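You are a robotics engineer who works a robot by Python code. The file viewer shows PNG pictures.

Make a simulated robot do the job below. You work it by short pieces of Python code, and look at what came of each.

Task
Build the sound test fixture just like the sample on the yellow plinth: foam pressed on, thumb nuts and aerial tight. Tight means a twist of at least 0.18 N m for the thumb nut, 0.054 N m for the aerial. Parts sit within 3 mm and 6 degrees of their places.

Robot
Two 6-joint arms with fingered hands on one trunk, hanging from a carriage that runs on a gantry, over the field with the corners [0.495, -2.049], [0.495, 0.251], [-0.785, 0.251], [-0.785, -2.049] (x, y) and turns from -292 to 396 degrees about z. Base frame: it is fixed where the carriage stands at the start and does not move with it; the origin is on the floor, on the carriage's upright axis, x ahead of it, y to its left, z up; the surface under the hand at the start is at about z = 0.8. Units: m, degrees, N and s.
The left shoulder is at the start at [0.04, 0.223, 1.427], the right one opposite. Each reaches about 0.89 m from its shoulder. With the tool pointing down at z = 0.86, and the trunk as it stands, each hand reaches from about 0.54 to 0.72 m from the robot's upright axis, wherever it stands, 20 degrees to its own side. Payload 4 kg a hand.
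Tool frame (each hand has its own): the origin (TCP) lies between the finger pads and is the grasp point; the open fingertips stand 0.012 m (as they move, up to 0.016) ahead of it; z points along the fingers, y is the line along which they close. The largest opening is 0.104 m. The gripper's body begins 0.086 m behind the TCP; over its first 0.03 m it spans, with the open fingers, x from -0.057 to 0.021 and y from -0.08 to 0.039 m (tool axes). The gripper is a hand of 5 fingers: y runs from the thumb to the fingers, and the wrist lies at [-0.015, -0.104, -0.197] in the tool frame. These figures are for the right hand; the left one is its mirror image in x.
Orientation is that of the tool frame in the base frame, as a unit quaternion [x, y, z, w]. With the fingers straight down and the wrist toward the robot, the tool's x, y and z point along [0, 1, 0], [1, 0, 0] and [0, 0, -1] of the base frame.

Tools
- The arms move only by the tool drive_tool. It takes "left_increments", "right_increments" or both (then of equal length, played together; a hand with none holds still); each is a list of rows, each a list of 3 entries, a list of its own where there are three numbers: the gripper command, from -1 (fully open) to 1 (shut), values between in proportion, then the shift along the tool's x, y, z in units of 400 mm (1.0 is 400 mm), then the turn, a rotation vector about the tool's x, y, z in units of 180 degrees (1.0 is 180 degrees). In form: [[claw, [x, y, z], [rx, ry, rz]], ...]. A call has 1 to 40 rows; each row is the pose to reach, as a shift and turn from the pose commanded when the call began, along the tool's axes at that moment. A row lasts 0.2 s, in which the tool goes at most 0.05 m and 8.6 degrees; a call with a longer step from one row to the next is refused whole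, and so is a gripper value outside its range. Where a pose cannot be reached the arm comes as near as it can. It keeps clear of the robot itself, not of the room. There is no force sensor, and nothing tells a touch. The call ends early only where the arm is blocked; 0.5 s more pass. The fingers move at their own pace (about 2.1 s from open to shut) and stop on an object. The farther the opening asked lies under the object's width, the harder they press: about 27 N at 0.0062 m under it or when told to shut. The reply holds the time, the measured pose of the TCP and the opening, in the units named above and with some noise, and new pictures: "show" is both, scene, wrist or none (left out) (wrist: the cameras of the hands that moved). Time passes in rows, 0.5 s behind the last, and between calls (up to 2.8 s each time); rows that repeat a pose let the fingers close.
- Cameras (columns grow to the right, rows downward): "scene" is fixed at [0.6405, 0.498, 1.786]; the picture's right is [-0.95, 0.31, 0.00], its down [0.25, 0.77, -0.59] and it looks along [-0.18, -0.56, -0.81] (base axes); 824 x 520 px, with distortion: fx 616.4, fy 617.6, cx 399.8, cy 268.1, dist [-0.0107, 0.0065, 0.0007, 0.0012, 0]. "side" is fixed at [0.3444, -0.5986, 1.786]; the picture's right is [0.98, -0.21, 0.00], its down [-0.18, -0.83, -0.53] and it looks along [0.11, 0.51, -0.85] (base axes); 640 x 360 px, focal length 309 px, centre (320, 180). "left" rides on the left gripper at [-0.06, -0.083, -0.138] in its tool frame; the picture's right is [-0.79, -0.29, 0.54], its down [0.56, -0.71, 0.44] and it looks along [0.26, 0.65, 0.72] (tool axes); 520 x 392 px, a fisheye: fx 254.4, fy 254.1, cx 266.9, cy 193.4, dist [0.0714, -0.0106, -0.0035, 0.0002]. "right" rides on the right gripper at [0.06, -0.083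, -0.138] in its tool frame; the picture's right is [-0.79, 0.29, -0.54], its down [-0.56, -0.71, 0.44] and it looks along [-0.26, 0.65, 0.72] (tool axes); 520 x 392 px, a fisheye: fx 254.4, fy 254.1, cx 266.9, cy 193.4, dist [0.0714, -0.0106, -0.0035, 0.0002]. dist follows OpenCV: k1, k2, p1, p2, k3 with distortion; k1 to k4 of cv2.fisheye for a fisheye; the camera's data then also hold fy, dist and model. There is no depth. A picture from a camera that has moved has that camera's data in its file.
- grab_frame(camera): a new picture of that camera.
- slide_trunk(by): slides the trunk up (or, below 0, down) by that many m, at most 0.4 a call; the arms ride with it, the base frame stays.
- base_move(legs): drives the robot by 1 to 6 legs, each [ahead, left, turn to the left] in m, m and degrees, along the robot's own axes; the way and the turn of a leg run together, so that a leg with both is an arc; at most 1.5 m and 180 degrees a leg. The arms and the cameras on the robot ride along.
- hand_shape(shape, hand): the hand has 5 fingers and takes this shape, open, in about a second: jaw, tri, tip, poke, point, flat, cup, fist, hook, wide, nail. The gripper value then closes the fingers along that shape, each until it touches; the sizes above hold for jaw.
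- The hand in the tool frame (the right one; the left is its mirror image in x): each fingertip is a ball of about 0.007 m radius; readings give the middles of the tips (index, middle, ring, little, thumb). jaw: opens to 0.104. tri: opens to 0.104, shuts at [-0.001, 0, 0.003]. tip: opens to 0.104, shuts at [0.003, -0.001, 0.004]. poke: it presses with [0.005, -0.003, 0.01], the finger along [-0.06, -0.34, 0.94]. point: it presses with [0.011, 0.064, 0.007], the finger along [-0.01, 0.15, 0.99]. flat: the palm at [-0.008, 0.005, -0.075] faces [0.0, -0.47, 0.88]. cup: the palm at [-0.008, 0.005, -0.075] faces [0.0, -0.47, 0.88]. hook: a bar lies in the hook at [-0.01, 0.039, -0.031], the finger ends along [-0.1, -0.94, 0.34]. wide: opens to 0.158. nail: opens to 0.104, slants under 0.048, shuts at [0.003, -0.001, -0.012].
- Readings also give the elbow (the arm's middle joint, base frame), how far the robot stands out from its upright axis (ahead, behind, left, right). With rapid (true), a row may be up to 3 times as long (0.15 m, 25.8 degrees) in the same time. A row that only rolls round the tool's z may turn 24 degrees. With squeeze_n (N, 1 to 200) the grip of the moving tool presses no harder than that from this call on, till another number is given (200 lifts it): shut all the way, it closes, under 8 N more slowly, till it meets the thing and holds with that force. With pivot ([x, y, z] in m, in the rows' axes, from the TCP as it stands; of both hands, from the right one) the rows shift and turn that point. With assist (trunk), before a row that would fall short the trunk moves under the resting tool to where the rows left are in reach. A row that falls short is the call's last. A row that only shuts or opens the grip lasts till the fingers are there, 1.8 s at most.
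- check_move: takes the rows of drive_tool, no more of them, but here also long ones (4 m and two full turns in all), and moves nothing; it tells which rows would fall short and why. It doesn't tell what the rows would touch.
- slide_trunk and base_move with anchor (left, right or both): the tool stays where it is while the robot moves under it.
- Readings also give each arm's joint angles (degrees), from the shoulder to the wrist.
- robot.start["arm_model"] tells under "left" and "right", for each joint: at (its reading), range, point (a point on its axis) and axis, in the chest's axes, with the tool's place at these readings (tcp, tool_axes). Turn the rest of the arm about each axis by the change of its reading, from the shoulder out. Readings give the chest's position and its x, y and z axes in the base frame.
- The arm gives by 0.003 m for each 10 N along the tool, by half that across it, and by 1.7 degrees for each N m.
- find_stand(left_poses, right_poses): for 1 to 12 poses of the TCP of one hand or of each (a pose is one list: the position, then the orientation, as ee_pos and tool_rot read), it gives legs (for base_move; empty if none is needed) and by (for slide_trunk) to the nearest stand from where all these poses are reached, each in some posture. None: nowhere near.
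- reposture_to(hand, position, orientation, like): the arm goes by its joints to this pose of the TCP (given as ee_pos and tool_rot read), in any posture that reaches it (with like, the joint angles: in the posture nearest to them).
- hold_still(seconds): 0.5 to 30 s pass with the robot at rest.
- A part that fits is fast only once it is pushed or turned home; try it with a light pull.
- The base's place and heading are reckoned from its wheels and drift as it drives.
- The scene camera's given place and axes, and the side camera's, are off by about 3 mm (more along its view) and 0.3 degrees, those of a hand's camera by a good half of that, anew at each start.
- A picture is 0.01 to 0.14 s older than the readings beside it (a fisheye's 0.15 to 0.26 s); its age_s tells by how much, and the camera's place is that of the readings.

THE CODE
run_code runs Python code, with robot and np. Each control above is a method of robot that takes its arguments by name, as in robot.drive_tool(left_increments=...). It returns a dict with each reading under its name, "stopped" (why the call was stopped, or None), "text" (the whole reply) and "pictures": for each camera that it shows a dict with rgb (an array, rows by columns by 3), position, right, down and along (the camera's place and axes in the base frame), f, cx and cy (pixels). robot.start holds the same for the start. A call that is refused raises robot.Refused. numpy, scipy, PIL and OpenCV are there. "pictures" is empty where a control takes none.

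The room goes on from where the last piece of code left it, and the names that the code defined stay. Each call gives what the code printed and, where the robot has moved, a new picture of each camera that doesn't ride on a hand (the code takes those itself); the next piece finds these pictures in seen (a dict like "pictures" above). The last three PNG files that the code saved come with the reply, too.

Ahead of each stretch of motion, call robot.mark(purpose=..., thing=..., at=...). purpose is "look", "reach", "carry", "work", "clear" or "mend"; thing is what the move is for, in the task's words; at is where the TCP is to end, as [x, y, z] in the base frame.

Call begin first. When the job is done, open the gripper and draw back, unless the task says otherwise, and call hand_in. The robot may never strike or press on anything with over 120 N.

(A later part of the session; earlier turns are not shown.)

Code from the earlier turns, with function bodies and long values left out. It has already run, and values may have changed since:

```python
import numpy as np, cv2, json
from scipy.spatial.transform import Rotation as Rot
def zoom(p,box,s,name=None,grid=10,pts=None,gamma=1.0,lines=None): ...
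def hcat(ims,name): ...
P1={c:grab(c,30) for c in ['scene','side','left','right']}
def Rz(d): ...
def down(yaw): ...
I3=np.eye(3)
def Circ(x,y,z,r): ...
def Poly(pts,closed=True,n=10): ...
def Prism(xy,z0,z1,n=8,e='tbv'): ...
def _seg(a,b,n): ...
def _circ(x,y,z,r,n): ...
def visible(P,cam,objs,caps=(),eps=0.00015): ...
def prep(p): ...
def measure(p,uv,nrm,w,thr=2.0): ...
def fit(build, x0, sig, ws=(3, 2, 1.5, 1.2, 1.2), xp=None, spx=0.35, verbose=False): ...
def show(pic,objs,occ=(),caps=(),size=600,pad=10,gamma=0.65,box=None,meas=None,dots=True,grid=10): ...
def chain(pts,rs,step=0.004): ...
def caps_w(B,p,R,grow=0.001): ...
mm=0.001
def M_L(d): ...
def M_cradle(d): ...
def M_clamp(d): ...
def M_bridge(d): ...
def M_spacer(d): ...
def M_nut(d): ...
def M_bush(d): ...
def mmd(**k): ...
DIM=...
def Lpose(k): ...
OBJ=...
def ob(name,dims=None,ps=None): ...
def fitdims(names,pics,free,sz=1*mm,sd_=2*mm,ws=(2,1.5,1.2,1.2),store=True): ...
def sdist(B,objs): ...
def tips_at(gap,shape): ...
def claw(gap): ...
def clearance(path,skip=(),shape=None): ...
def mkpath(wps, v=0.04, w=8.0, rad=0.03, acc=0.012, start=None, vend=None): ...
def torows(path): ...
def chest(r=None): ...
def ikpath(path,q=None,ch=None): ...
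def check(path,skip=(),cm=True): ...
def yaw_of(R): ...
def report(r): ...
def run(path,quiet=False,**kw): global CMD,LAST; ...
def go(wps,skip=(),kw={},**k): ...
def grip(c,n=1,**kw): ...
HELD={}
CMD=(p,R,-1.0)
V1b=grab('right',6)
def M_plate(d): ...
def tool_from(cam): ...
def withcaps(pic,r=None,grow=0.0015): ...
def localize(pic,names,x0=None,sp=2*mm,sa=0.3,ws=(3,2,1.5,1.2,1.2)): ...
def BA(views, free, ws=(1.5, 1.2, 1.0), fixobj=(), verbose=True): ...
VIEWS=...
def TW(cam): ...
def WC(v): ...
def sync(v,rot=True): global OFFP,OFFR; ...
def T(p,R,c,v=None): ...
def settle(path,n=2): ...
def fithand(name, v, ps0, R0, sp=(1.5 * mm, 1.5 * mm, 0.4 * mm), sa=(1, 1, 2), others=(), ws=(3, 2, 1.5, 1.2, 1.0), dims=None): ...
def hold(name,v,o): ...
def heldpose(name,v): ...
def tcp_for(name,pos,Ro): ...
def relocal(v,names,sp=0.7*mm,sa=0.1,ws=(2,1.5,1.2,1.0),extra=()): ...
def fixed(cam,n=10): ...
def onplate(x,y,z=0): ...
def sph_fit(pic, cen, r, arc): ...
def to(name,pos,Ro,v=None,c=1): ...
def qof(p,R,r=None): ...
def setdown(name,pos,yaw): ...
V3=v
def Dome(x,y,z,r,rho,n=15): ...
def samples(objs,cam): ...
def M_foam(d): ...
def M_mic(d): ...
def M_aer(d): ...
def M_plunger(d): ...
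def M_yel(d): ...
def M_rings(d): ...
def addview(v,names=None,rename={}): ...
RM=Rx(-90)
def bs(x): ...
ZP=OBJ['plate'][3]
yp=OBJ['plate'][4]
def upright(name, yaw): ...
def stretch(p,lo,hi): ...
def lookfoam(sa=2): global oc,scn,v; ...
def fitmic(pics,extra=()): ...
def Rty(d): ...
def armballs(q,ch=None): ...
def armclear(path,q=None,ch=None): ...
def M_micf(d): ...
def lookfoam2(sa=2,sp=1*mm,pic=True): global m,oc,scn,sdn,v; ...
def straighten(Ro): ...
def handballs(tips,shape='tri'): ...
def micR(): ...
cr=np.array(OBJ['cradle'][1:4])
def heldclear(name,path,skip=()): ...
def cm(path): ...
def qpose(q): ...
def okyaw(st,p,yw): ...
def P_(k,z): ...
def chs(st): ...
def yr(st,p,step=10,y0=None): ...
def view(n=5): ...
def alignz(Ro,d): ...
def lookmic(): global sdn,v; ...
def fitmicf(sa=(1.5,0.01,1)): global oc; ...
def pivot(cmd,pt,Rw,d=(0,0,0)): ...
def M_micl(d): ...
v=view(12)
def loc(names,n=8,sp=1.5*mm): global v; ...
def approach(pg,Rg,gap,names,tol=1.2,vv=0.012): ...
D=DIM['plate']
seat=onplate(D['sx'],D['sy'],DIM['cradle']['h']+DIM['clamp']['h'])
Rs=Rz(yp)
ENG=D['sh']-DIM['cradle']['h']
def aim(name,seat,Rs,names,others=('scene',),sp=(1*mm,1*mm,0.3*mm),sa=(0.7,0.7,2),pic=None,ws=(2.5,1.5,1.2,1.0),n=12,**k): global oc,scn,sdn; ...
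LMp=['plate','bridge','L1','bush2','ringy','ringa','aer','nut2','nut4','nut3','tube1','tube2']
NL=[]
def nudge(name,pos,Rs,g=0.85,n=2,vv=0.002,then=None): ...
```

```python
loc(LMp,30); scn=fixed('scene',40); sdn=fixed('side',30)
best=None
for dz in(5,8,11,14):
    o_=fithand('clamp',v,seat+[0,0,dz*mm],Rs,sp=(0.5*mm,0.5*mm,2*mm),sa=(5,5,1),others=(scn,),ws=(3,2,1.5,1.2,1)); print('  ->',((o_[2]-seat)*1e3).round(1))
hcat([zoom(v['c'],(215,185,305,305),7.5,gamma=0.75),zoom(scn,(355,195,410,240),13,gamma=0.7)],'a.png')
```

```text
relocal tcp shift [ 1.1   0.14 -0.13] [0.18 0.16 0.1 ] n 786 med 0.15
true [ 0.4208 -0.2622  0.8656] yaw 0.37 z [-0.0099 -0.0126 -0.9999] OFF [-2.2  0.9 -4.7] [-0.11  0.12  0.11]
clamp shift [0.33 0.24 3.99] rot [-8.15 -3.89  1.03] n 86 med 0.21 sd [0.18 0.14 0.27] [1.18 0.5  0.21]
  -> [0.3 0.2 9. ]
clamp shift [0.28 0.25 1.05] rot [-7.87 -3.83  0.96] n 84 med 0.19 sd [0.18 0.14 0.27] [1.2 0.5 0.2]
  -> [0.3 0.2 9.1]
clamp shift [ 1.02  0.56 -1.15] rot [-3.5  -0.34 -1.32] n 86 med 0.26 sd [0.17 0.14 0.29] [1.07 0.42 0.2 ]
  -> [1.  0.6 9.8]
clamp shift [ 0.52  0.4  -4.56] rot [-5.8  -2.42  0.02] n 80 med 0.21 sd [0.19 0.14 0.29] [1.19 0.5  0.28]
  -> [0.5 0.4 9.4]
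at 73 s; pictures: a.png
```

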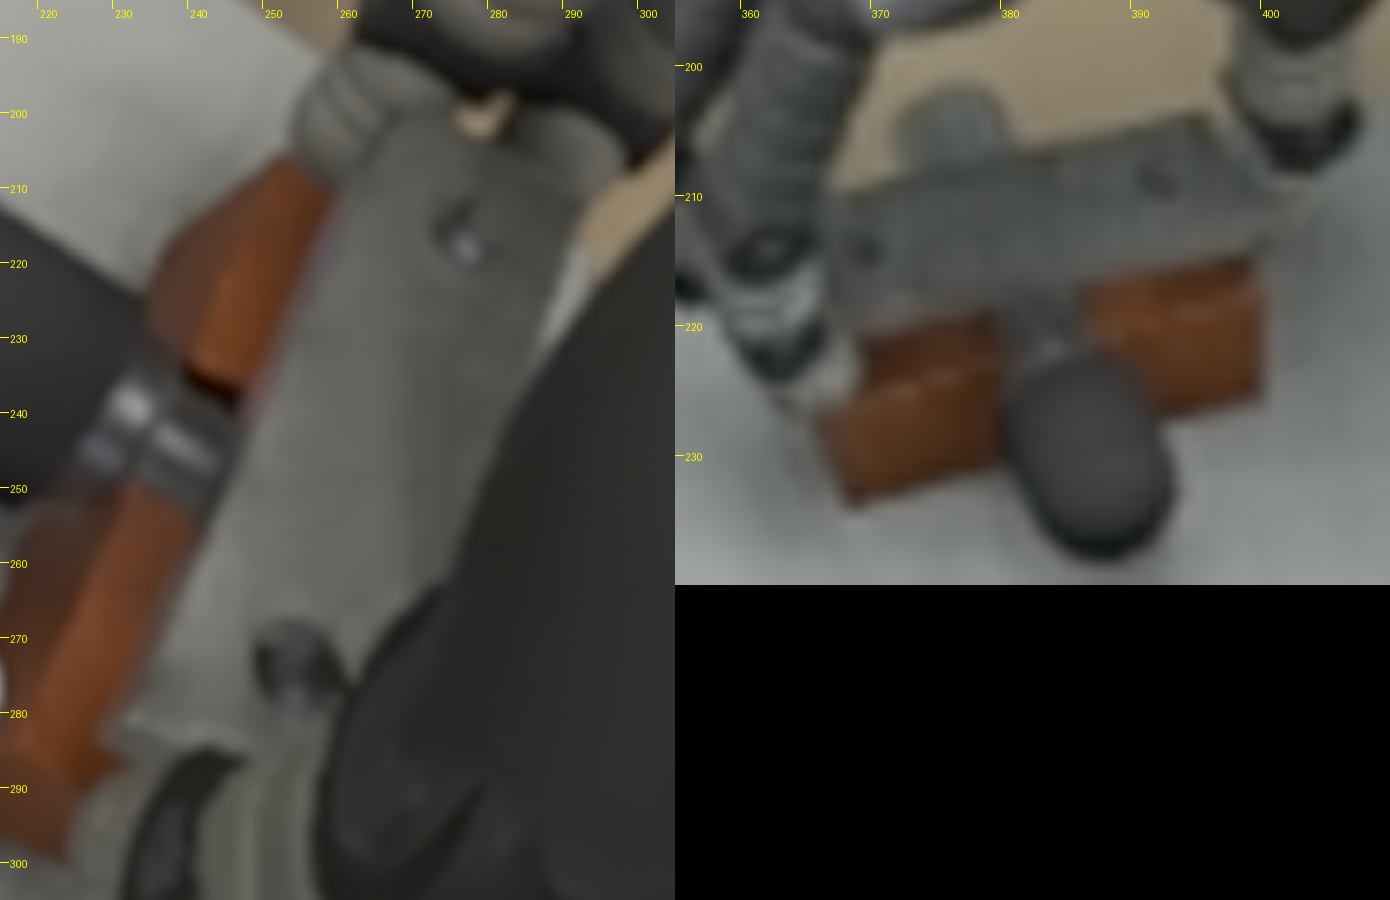

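```python
robot.mark(purpose='clear',thing='clamp bar',at=(CMD[0]+[0,0,0.002]).tolist())
run([(CMD[0]+[0,0,0.002],CMD[1],1),(CMD[0]+[0,0,0.002],CMD[1],claw(0.08))])
loc(LMp,15); scn=fixed('scene',25)
for dz in(0,6):
    o_=fithand('clamp',v,seat+[0,0,dz*mm],Rs,sp=(0.5*mm,0.5*mm,2*mm),sa=(3,3,1),others=(scn,),ws=(3,2,1.5,1.2,1)); print('  ->',((o_[2]-seat)*1e3).round(1))
hcat([zoom(v['c'],(215,185,305,305),4.5,gamma=0.75),zoom(scn,(355,195,410,240),10,gamma=0.7)],'a.png')
```

```text
t 74.5 pos [ 0.4203 -0.2637  0.8637] yaw 0.5 | off mm [ 1.7 -2.4  0.9] deg [ 0.19 -0.04 -0.01] gap 83.7 tips [[10.1, 47.8, 3.6], [-10.4, 47.5, 4.1], [-0.3, -48.1, 4.1]] 
relocal tcp shift [ 0.56  0.23 -0.03] [-0.05 -0.02  0.1 ] n 802 med 0.15
true [ 0.4208 -0.262   0.8638] yaw 0.38 z [-0.0102 -0.0126 -0.9999] OFF [-2.2  0.7 -0.9] [-0.12  0.1   0.11]
clamp shift [-0.07 -0.04  2.67] rot [-0.47  1.11 -1.42] n 81 med 0.24 sd [0.13 0.17 0.33] [1.79 0.51 0.3 ]
  -> [-0.1 -0.   2.7]
clamp shift [ 0.55 -0.15  2.99] rot [ 0.39 -0.82 -0.55] n 116 med 0.21 sd [0.11 0.12 0.21] [0.9  0.28 0.2 ]
  -> [ 0.5 -0.1  9. ]
at 74 s; pictures: scene, side, a.png
```

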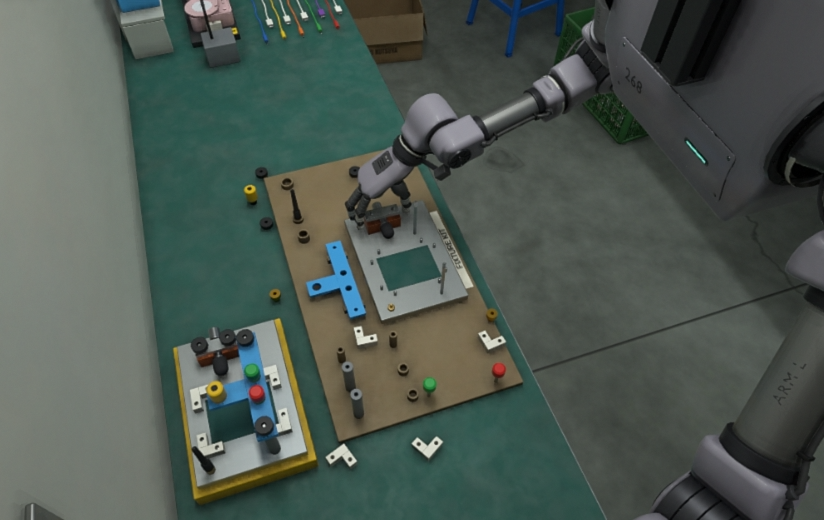

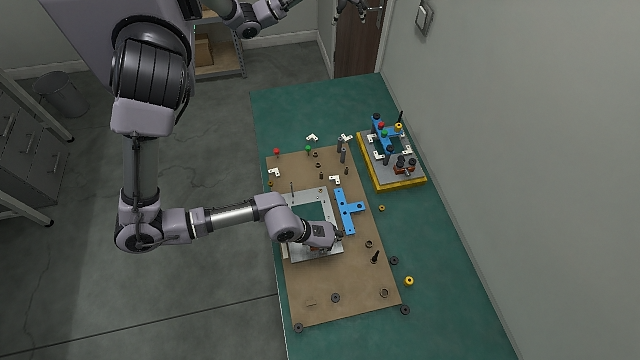

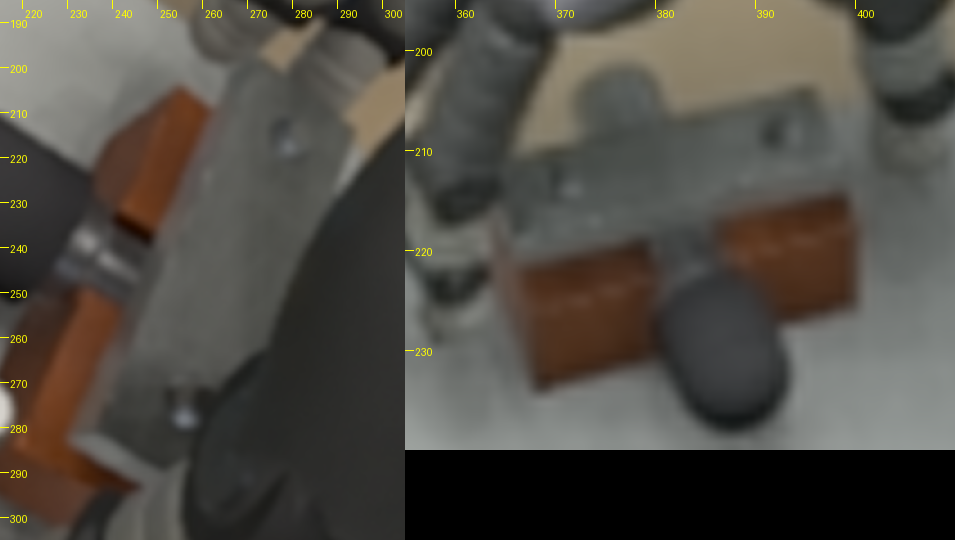

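```python
loc(LMp,30); scn=fixed('scene',40)
hcat([show(v['c'],[o_,ob('cradle')],caps=v['caps'],size=800,box=(205,190,305,310),gamma=0.7),show(scn,[o_,ob('cradle')],caps=v['caps'],size=650,box=(358,198,406,240),gamma=0.7)],'a.png')
hcat([zoom(P1['scene'],(365,150,408,180),16,gamma=0.8),zoom(scn,(365,150,408,180),16,gamma=0.8)],'b.png')
```

```text
relocal tcp shift [ 0.56  0.23 -0.03] [-0.05 -0.02  0.1 ] n 801 med 0.15
true [ 0.4208 -0.262   0.8638] yaw 0.38 z [-0.0102 -0.0126 -0.9999] OFF [-2.2  0.7 -0.9] [-0.12  0.1   0.11]
at 74 s; pictures: a.png, b.png
```

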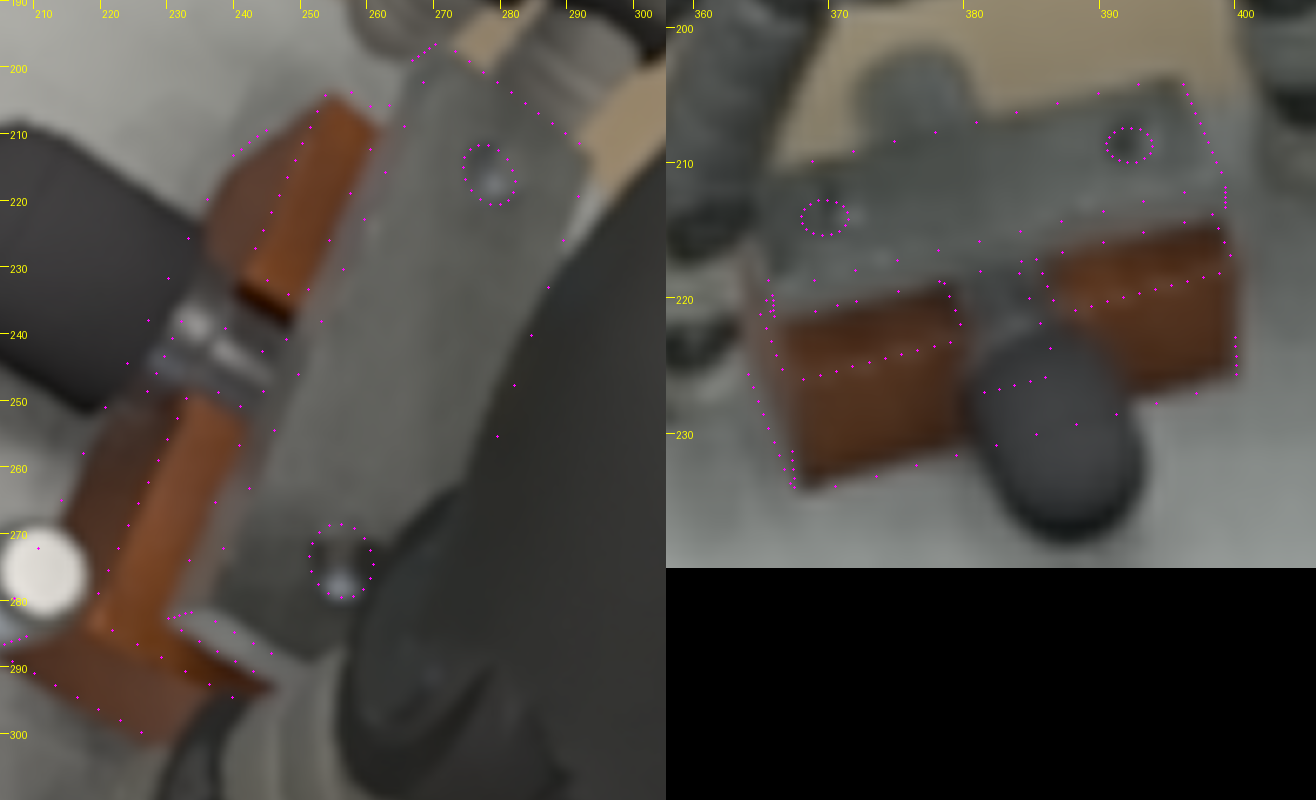

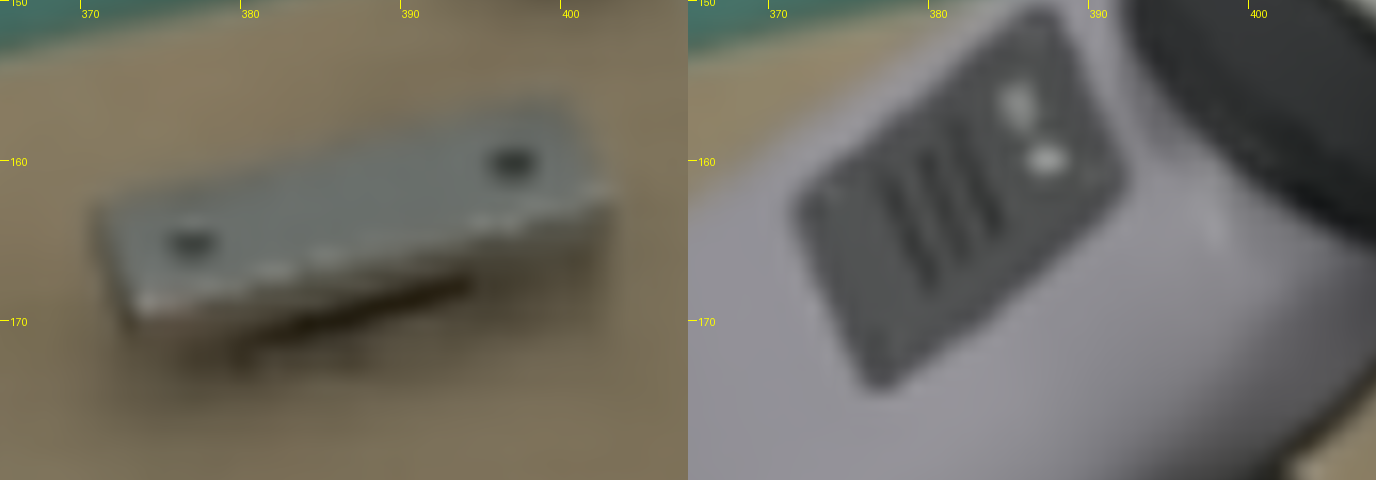

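```python
sdn=fixed('side',40)
hcat([zoom(sdn,(295,292,328,315),16,gamma=0.9),zoom(VIEWS[-1]['pic'],(20,260,110,360),7,gamma=0.6)],'a.png')
hcat([zoom(V1b,(280,305,330,365),10,gamma=0.7),zoom(V3,(0,280,120,392),5,gamma=0.7)],'b.png')
```

```text
at 74 s; pictures: a.png, b.png
```

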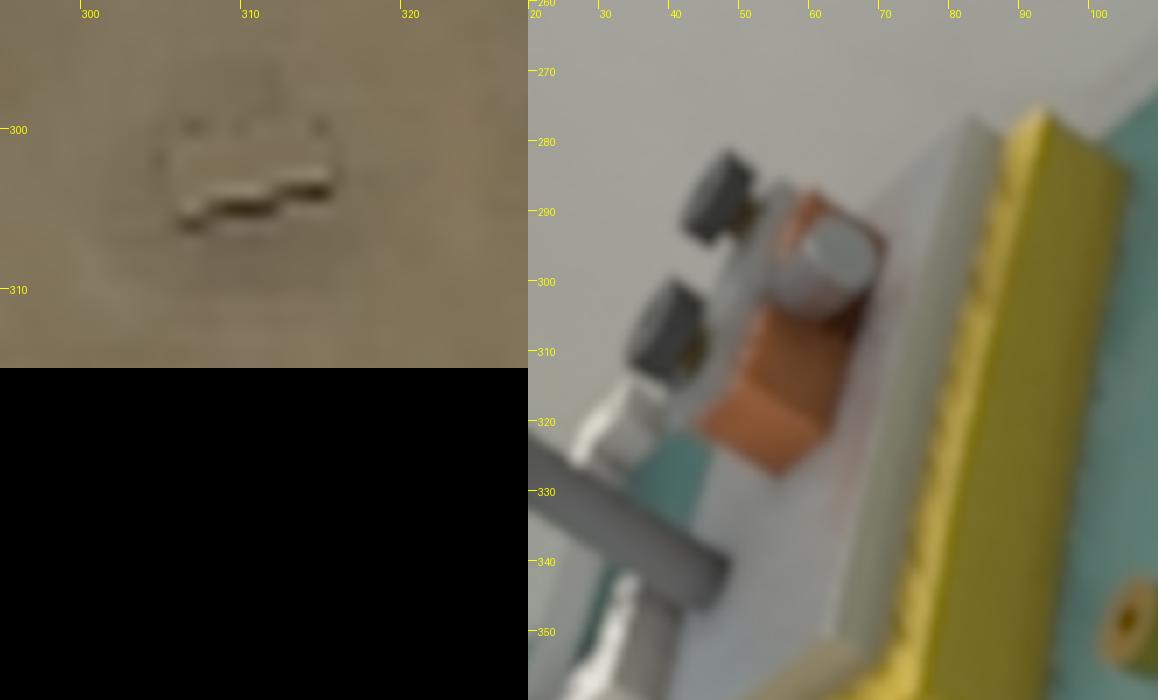

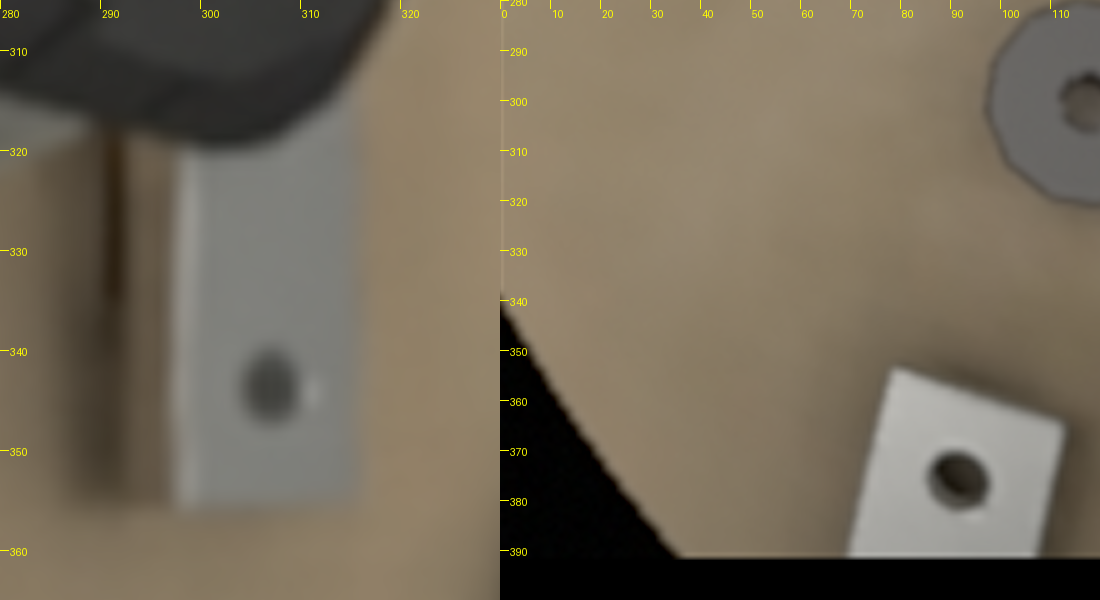

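```python
HELD.pop('clamp'); OBJ['clamp']=['clamp',*(seat+[0,0,0.009]),yp]
pc=np.array([seat[0],seat[1]+0.002,0]); Rg=down(0); OFFR=I3; OFFP=np.array([-2.2,0.6,-1.8])*mm
robot.mark(purpose='mend',thing='clamp bar',at=(pc+[0,0,0.8745]).tolist())
p1=mkpath([T(pc+[0,0,0.893],Rg,claw(0.078))],v=0.015); p1.append((p1[-1][0],p1[-1][1],claw(0.004)))
p2=settle(mkpath([T(pc+[0,0,0.885],Rg,claw(0.004),0.004),T(pc+[0,0,0.8790],Rg,claw(0.004),0.002)],start=p1[-1],v=0.004),1)
run(p1+p2); loc(LMp,15); scn=fixed('scene',25)
for dz in(0,6):
    o_=fithand('clamp',v,seat+[0,0,dz*mm],Rs,sp=(0.5*mm,0.5*mm,2*mm),sa=(3,3,1),others=(scn,),ws=(3,2,1.5,1.2,1)); print('  ->',((o_[2]-seat)*1e3).round(1))
hcat([zoom(v['c'],(205,195,295,315),4.5,gamma=0.75),zoom(scn,(355,195,410,240),10,gamma=0.7)],'a.png')
```

```text
t 79.5 pos [ 0.4221 -0.2614  0.8841] yaw 0.0 | off mm [ 4.3 -1.   6.9] deg [0.08 0.08 0.  ] gap 4.8 tips [[6.9, 9.1, 3.7], [-10.5, 8.0, 2.6], [-0.4, -11.3, 2.9]] 
relocal tcp shift [ 1.3   1.57 -0.98] [-0.07  0.03 -0.05] n 823 med 0.14
true [ 0.421  -0.2612  0.8843] yaw -0.01 z [-0.0033 -0.0006 -1.    ] OFF [-3.2  0.8 -7.1] [ 0.03 -0.19  0.01]
clamp shift [ 0.01 -0.07  2.14] rot [-0.76  2.56 -0.54] n 107 med 0.31 sd [0.1  0.16 0.3 ] [1.46 0.48 0.39]
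  -> [ 0.  -0.1  2.1]
clamp shift [ 0.7  -0.27  2.21] rot [-1.51  0.31 -1.44] n 120 med 0.24 sd [0.09 0.12 0.28] [1.12 0.6  0.22]
  -> [ 0.7 -0.3  8.2]
at 80 s; pictures: scene, side, a.png
```

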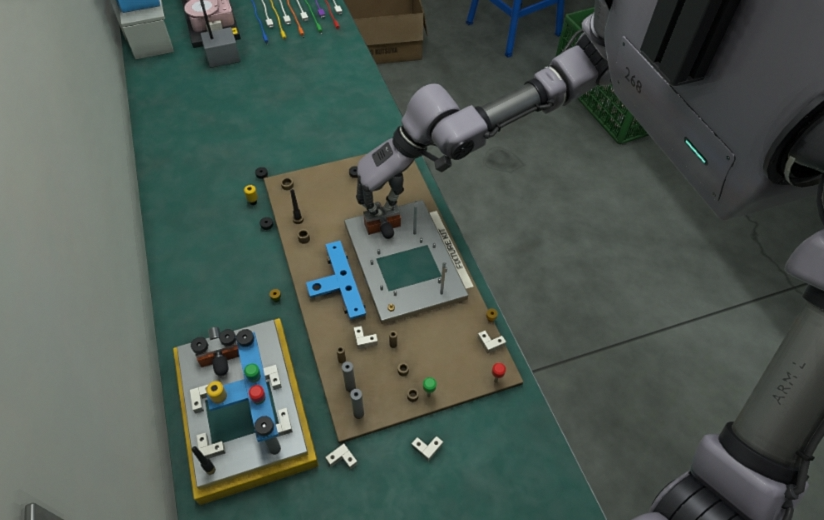

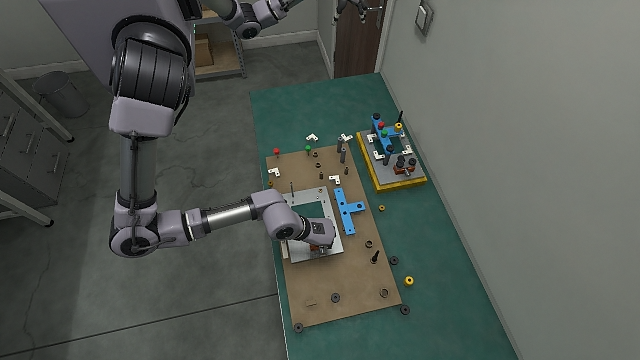

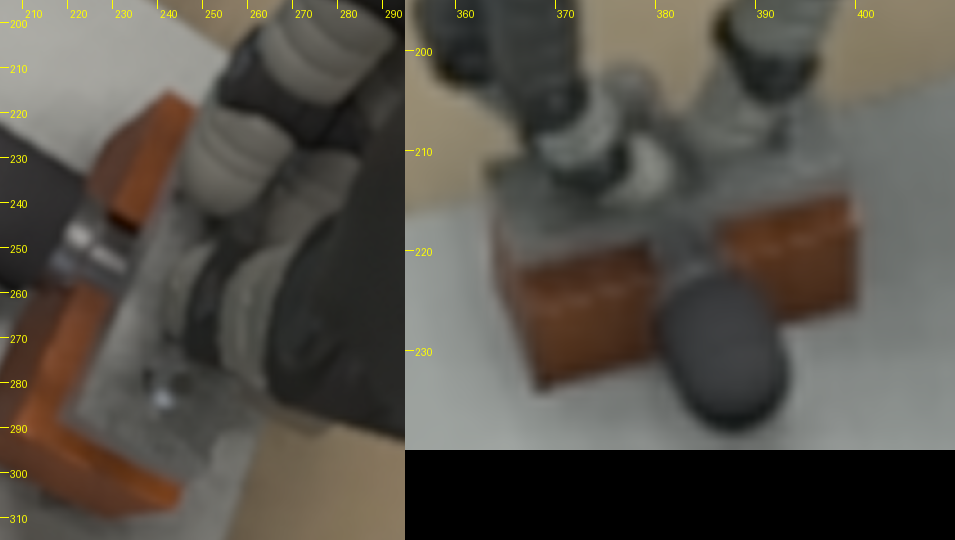

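```python
run(settle(mkpath([(CMD[0]+[0.001,0,0.012],CMD[1],CMD[2])],v=0.005),1)); loc(LMp,25); scn=fixed('scene',40); sdn=fixed('side',40)
pr=M_micf({}); occ=[ob('cradle'),ob('clamp'),ob('plate')]
for dz in(0,5,10):
    p0=np.array([cr[0],cr[1]+0.0362,ZP+0.019+dz*mm])
    def mk(x): return (pr,Rot.from_rotvec(np.radians([x[3],0,x[4]])).as_matrix()@RM,p0+x[:3])
    x,inf=fit(lambda x:[(q,[mk(x)],occ,v['caps']) for q in(v['c'],scn,sdn)],np.zeros(5),[1*mm,2*mm,3*mm,4,2],(4,3,2,1.5,1.2,1))
    print(dz,(x[:3]*1e3+[0,0,dz]).round(1),x[3:].round(1),inf['n'],round(inf['med'],2))
    if dz==0: m=mk(x)
hcat([show(v['c'],[m],occ,caps=v['caps'],size=800,box=(160,200,300,320)),show(scn,[m],occ,caps=v['caps'],size=600,box=(358,195,406,240))],'a.png')
```

```text
t 80.5 pos [ 0.4197 -0.2607  0.8899] yaw -0.1 | off mm [ 0.9 -0.3  0.7] deg [ 0.08  0.08 -0.08] gap 3.9 tips [[6.9, 9.1, 3.7], [-10.4, 8.5, 3.9], [-0.2, -8.8, 3.2]] 
relocal tcp shift [-0.24  1.17 -1.98] [ 0.01  0.08 -0.14] n 832 med 0.14
true [ 0.4203 -0.2609  0.8897] yaw -0.02 z [-0.0031 -0.0001 -1.    ] OFF [-1.5  0.5 -0.5] [ 0.01 -0.18  0.02]
0 [-1.1  0.8 -0.2] [-0.9  0.1] 193 0.23
5 [-1.4  0.6  0.2] [0.9 4.5] 172 0.33
10 [-1.4  0.6  0.2] [2.1 5. ] 170 0.35
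at 81 s; pictures: scene, side, a.png
```

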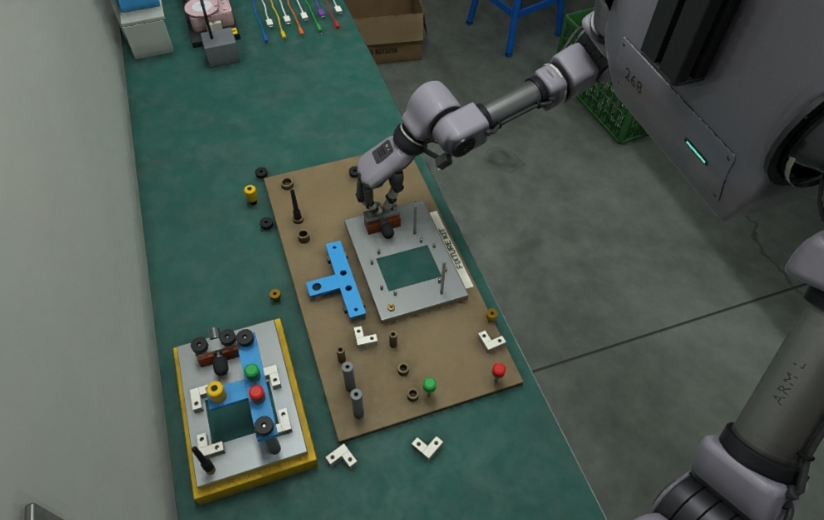

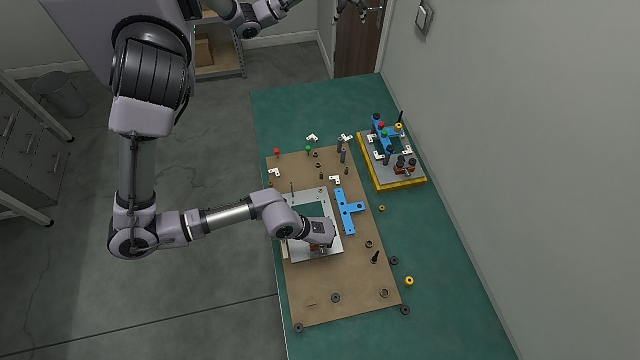

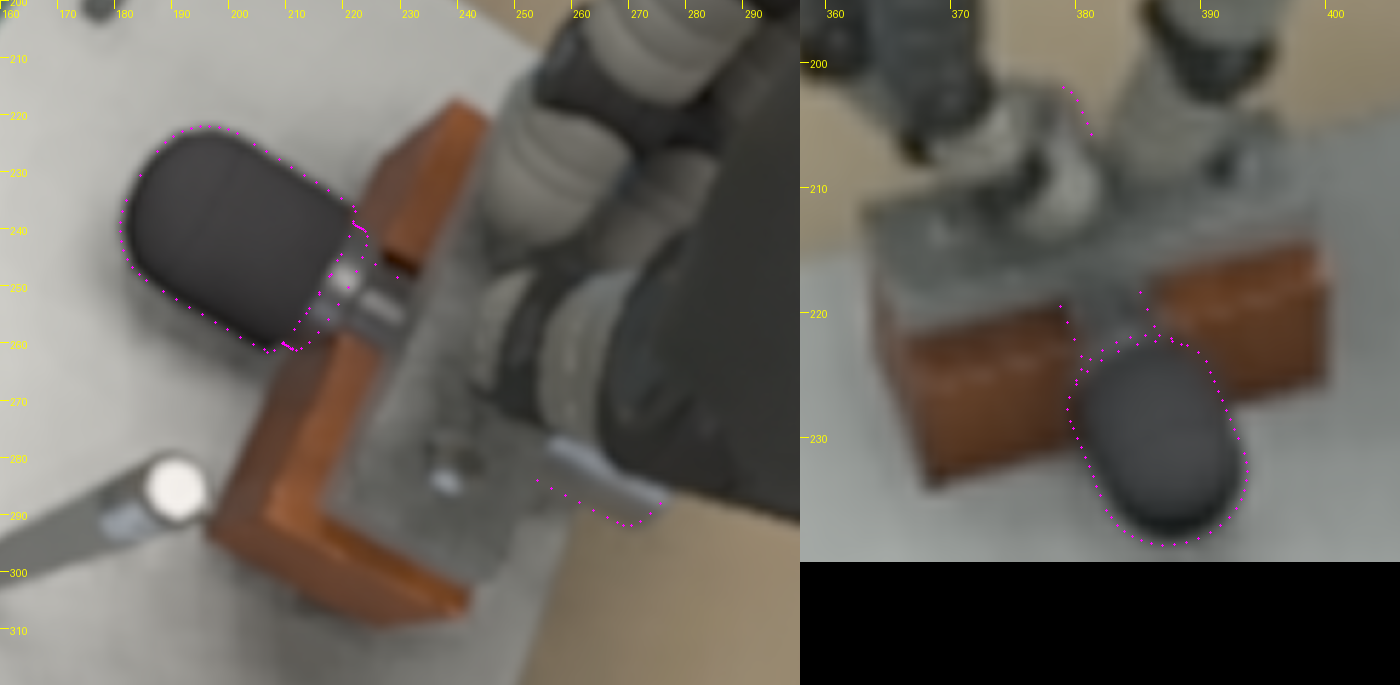

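```python
o_=fithand('clamp',v,seat+[0,0,9*mm],Rs,sp=(0.7*mm,0.7*mm,2*mm),sa=(2,2,1.5),others=(scn,),ws=(2,1.5,1.2,1)); print('  ->',((o_[2]-seat)*1e3).round(1))
c0=CMD[0]+[-0.0003,0,-0.0082]; cl=CMD[2]; R0=CMD[1]
path=[(CMD[0]+[0,0,-0.003],R0,cl),(CMD[0]+[0,0,-0.006],R0,cl),(c0,R0,cl)]
for dx,dy,yw in[(-0.8,0,0.5),(-1.6,0.3,1),(-2.0,1.0,1.5),(-1.2,1.5,1),(-0.3,0.8,0)]:
    path.append((c0+[dx*mm,dy*mm,0],Rz(yw)@R0,cl))
run(path); loc(LMp,15); scn=fixed('scene',25)
for dz in(0,8):
    o_=fithand('clamp',v,seat+[0,0,dz*mm],Rs,sp=(0.5*mm,0.5*mm,2*mm),sa=(3,3,1),others=(scn,),ws=(3,2,1.5,1.2,1)); print('  ->',((o_[2]-seat)*1e3).round(1))
hcat([zoom(v['c'],(205,195,295,315),4.5,gamma=0.75),zoom(scn,(355,195,410,240),10,gamma=0.7)],'a.png')
```

```text
clamp shift [ 0.68 -0.53 -0.79] rot [ 0.65  0.5  -1.39] n 129 med 0.27 sd [0.09 0.11 0.26] [0.97 0.55 0.22]
  -> [ 0.7 -0.5  8.2]
t 82.6 pos [ 0.4206 -0.2616  0.8842] yaw 0.1 | off mm [ 2.4 -2.   3.2] deg [ 0.   -0.32  0.08] gap 5.0 tips [[6.9, 9.1, 3.7], [-10.4, 8.5, 3.9], [-0.2, -8.8, 3.2]] 
relocal tcp shift [ 0.61  0.23 -1.  ] [-0.15  0.08  0.17] n 831 med 0.13
true [ 0.4196 -0.2604  0.8841] yaw 0.14 z [ 0.0051  0.0027 -1.    ] OFF [-1.4  0.8 -3.1] [-0.15  0.29 -0.14]
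clamp shift [0.05 0.22 2.2 ] rot [-0.71  1.36 -1.15] n 116 med 0.35 sd [0.12 0.19 0.39] [1.4  0.75 0.38]
  -> [0.  0.2 2.2]
clamp shift [0.58 0.03 0.39] rot [ 0.71 -0.44 -0.76] n 129 med 0.25 sd [0.09 0.12 0.26] [1.12 0.57 0.23]
  -> [0.6 0.  8.4]
at 83 s; pictures: scene, side, a.png
```

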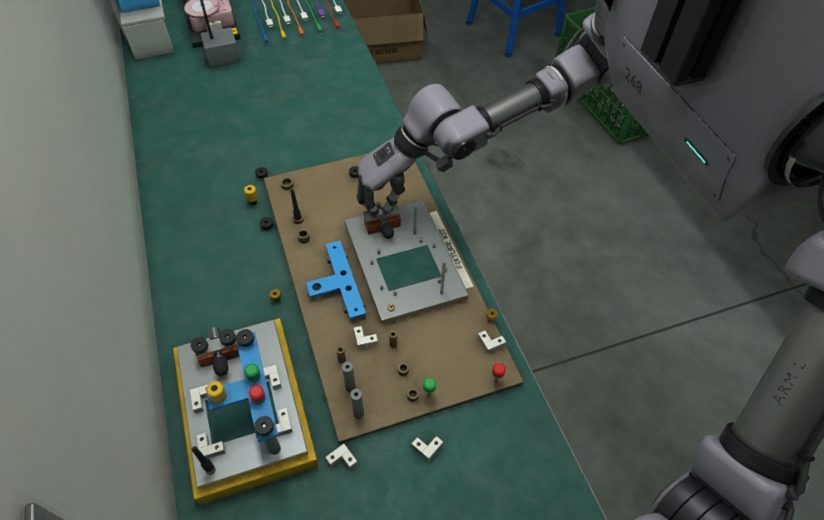

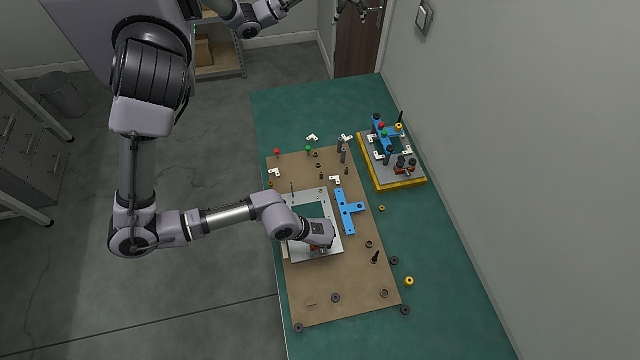

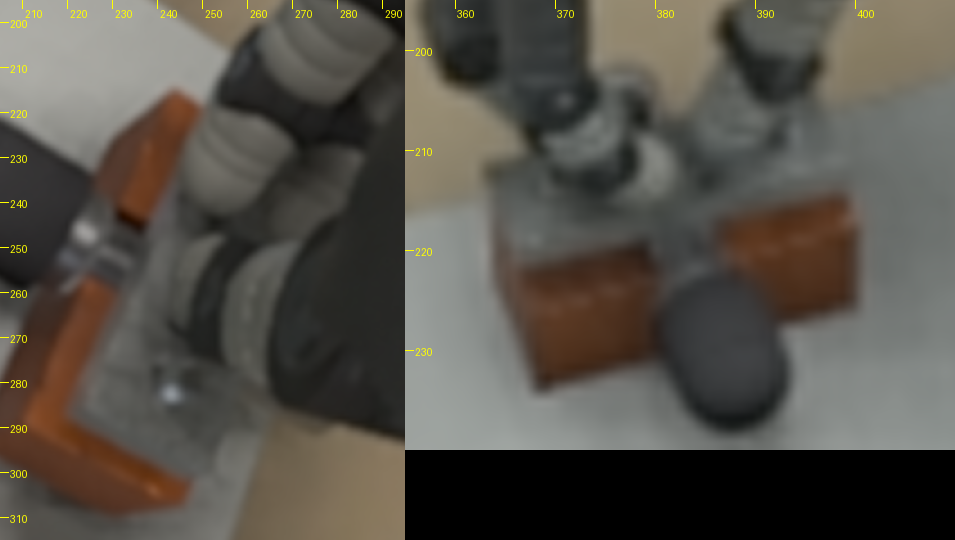

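```python
c0=CMD[0].copy(); path=[]
for dx,dy,yw in[(-1,0,0.3),(-2,0,0.8),(-3,0,1.2),(-4,0,1.5),(-4,0,1.5)]:
    path.append((c0+[dx*mm,dy*mm,-0.0003],Rz(yw)@R0,cl))
run(path)
def lookclamp():
    global scn,o_
    loc(LMp,15); scn=fixed('scene',25)
    for dz in(0,8):
        o_=fithand('clamp',v,seat+[0,0,dz*mm],Rs,sp=(0.7*mm,0.7*mm,2*mm),sa=(3,3,1.5),others=(scn,),ws=(3,2,1.5,1.2,1)); print('  ->',((o_[2]-seat)*1e3).round(1))
    hcat([zoom(v['c'],(205,195,295,315),4.5,gamma=0.75),zoom(scn,(355,195,410,240),10,gamma=0.7)],'a.png')
lookclamp()
```

```text
t 84.1 pos [ 0.4165 -0.2619  0.8817] yaw 1.6 | off mm [ 2.3 -2.3  1. ] deg [0.16 0.   0.12] gap 4.4 tips [[6.9, 9.1, 3.7], [-10.4, 8.5, 3.9], [-0.2, -8.8, 3.2]] 
relocal tcp shift [ 1.69  0.46 -0.68] [-0.14 -0.05  0.06] n 824 med 0.15
true [ 0.4156 -0.2608  0.8827] yaw 1.58 z [-0.0016  0.0034 -1.    ] OFF [-1.4  1.2 -2. ] [-0.2  -0.09 -0.08]
clamp shift [ 0.31 -0.43 -0.08] rot [ 1.06  1.45 -1.44] n 118 med 0.25 sd [0.1  0.1  0.29] [1.01 0.58 0.19]
  -> [ 0.3 -0.4 -0.1]
clamp shift [ 1.11 -0.9  -5.46] rot [-0.14  4.91 -0.61] n 104 med 0.39 sd [0.12 0.13 0.33] [1.45 0.72 0.22]
  -> [ 1.1 -0.9  2.5]
at 84 s; pictures: scene, side, a.png
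```

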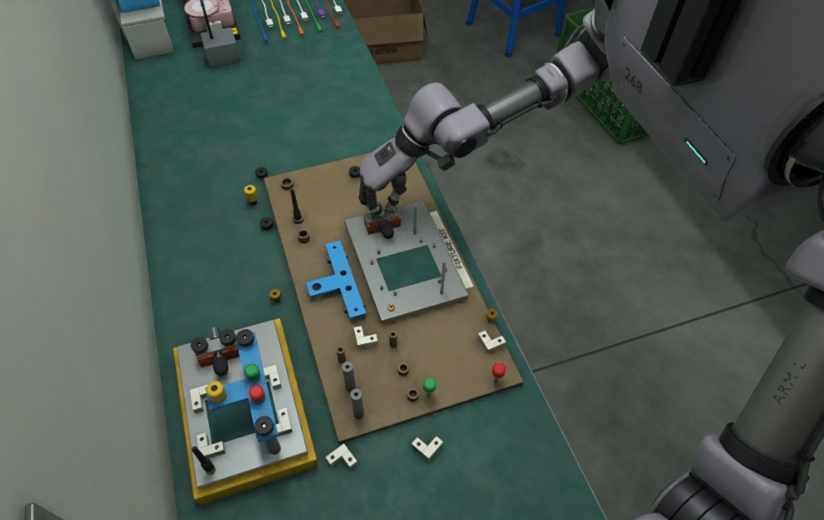

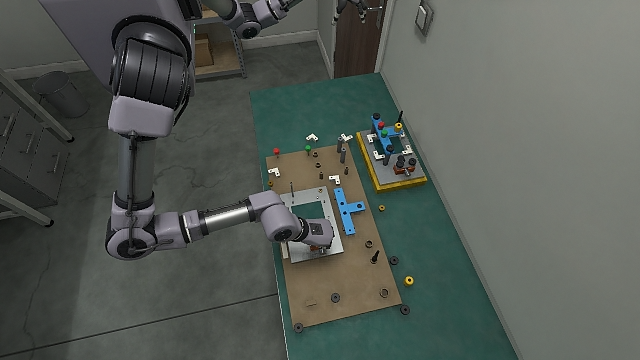

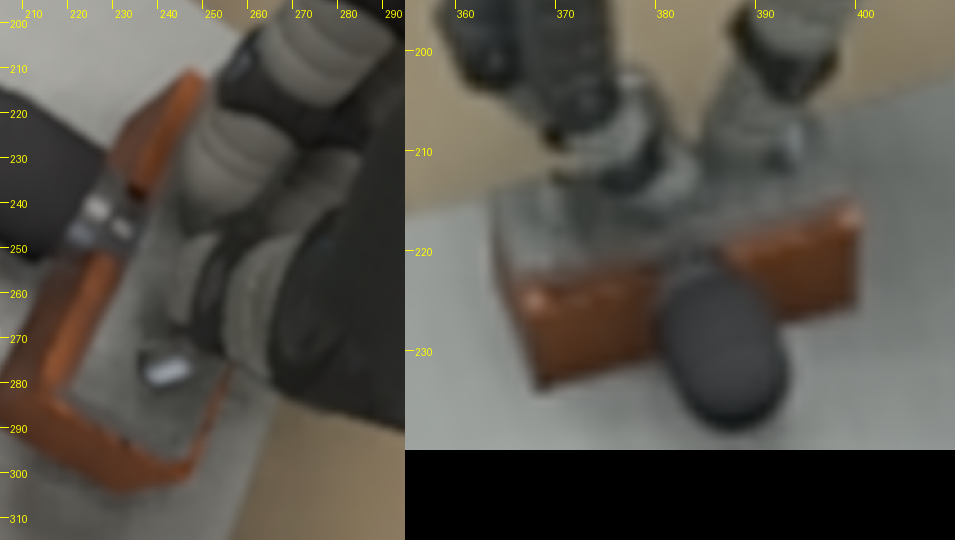

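```python
DIM['clamp']['h']=7.5*mm; OBJ['clamp']=['clamp',seat[0],seat[1],ZP+0.0342,yp-1.0]; OBJ['micl'][1]-=0.0006
DIM['nut'].update(mmd(H=14.3,r2=7,hr=3.1))
SN=onplate(D['sx']-0.023,D['sy']); SF=onplate(D['sx']+0.023,D['sy']); SM=onplate(D['lx'],D['wc']-D['ls']); SP=onplate(D['lx'],D['wc']+D['ls'])
def yawclear(p,gaps=(0.026,0.036),skip=()):
    for g in gaps:
        out=[]
        for yw in range(-165,166,15):
            c=clearance([(np.array(p),down(yw),claw(g))],skip=skip); k=list(c)[0]; out.append('%d:%s%.0f'%(yw,k[:2],c[k]))
        print(g,' '.join(out))
for S_ in(SN,SF): yawclear(S_+[0,0,0.049])
st=(0.115,0.095,0,0); print(yr(st,SN+[0,0,0.05]),yr(st,SF+[0,0,0.05]))
```

```text
0.026 -165:pl-9 -150:pl-7 -135:pl-4 -120:pl3 -105:cl6 -90:cl7 -75:cl6 -60:pl3 -45:cl4 -30:cl4 -15:cl4 0:cl4 15:cl4 30:cl4 45:cl4 60:cl4 75:cl5 90:cl7 105:cl5 120:cl5 135:pl-3 150:pl-2 165:pl2
0.036 -165:pl-9 -150:pl-7 -135:pl-4 -120:pl3 -105:mi9 -90:cl11 -75:pl6 -60:pl2 -45:cl4 -30:cl4 -15:cl4 0:cl4 15:cl4 30:cl4 45:cl4 60:cl5 75:mi7 90:mi7 105:pl7 120:pl7 135:pl-5 150:pl-3 165:pl2
0.026 -165:cl4 -150:cl4 -135:cl4 -120:cl4 -105:cl5 -90:cl7 -75:cl5 -60:cl5 -45:cl5 -30:cl5 -15:cl5 0:cl5 15:cl5 30:cl5 45:cl5 60:cl6 75:cl6 90:cl7 105:cl6 120:cl4 135:cl4 150:cl4 165:cl4
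0.036 -165:cl4 -150:cl4 -135:cl4 -120:cl5 -105:cl8 -90:cl10 -75:cl8 -60:cl8 -45:cl7 -30:cl5 -15:cl5 0:cl5 15:cl5 30:cl5 45:cl7 60:cl9 75:cl9 90:mi8 105:mi8 120:cl6 135:cl4 150:cl4 165:cl4
[-130, 130] [-130, 120]
at 84 s; pictures: none, as the robot has not moved
```

```python
def pickyaws(name,z,gap,lo=-120,hi=120,step=15):
    out=[]; p=np.array([*OBJ[name][1:3],z])
    for yw in range(lo,hi+1,step):
        pa=[(p+[0,0,dz],down(yw),claw(gap)) for dz in(0,0.02,0.04)]
        c={k:v_ for k,v_ in clearance(pa,skip=(name,)).items() if k!='stat'}; k=list(c)[0]
        e=ikpath(pa,q=np.array([15,20,90,20,-60,0.]))['err']; out.append('%d:%s%.0f%s'%(yw,k[:3],c[k],'' if e<1 else 'X'))
    print(name,' '.join(out))
pickyaws('nut2',0.8155,0.04); pickyaws('nut1',0.8155,0.04)
print(OBJ['nut2'],OBJ['nut1'])
```

```text
nut2 -120:aer-1X -105:aer6X -90:aer8 -75:yel10 -60:yel10 -45:yel16 -30:aer14 -15:yel8 0:yel9 15:yel14 30:yel17 45:yel25X 60:yel31X 75:yel24X 90:yel21X 105:yel21X 120:aer24X
nut1 -120:yel24X -105:yel26X -90:yel32X -75:rin26 -60:rin23 -45:rin23 -30:rin26 -15:rin31 0:rin39X 15:yel33X 30:yel28X 45:yel26X 60:yel17X 75:yel13X 90:yel15X 105:yel21X 120:yel15X
['nut', np.float64(0.6398091403898966), np.float64(-0.3593894711725867), np.float64(0.8163510201464238), np.float64(0.0011598120547848857)] ['nut', np.float64(0.621974892485137), np.float64(-0.5049134244006378), np.float64(0.8164072988285859), np.float64(-0.0011918953070916894)]
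at 84 s; pictures: none, as the robot has not moved
```

```python
def travel(wps,n=2,skip=(),minc=4,held=None,first=1,**k):
    path=settle(mkpath(wps,**k),n); t=cm(path); c=clearance(path[first:],skip); i=ikpath(path); a=armclear(path)[0]
    hc=heldclear(held,path[first:]) if held else None
    print('rows',len(path),t[:120],'hand',{k:float(x) for k,x in c.items()},'held',hc,'arm',a,'step',i['step'],'q',i['qend'])
    assert t.startswith('every') and i['err']<1 and min(c.values())>=minc and a>8
    run(path)
def nutTCP(top,Rg): return np.array(top)+[0,0,-0.0008]-Rg@np.array([-0.0012,0,0])
Rg=down(20); pg=nutTCP(OBJ['nut2'][1:4],Rg); OFFP=np.array([-1.5,-0.3,-2])*mm; OFFR=I3
robot.mark(purpose='reach',thing='thumb nut',at=pg.tolist())
travel([(CMD[0]+[0.005,0,0.035],CMD[1],claw(0.01)),(np.array([0.60,-0.325,0.945]),down(15),claw(0.04)),T(pg+[0,0,0.06],Rg,claw(0.04)),T(pg+[0,0,0.022],Rg,claw(0.04))],rad=0.04,first=2)
LMn=['ringy','ringa','aer','bush2','bridge','yel','ringm']
loc(LMn); v['c']['caps']=v['caps']
oc=fithand('nut2',v,np.array(OBJ['nut2'][1:4]),I3,sp=(1.5*mm,1.5*mm,0.2*mm),sa=(.01,.01,.01))
show(v['c'],[oc]+[ob(k) for k in LMn],caps=v['caps'],size=800,box=(0,60,380,392),grid=50).save('a.png')
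```

```text
rows 14 every row is in reach hand {'aer': 11.0, 'stat': 11.4, 'nut2': 13.3} held None arm 54 step 12.0 q [16.0, 26.0, 61.0, 50.0, -50.0, -43.0]
t 87.0 pos [ 0.6397 -0.3578  0.8357] yaw 19.9 | off mm [1.8 0.8 0.1] deg [ 0.41 -0.01 -0.05] gap 39.9 tips [[8.2, 27.3, 3.9], [-10.1, 27.6, 4.3], [0.4, -27.5, 2.3]] 
relocal tcp shift [1.55 1.66 0.58] [0.06 0.07 0.08] n 310 med 0.22
true [ 0.6405 -0.3551  0.8376] yaw 20.04 z [-0.001   0.0069 -1.    ] OFF [-2.6 -3.5 -2.1] [-0.39 -0.06 -0.04]
nut2 shift [0.33 0.22 0.01] rot [-0.  0.  0.] n 46 med 0.13 sd [0.14 0.08 0.2 ] [0.01 0.01 0.01]
at 87 s; pictures: scene, side, a.png
```

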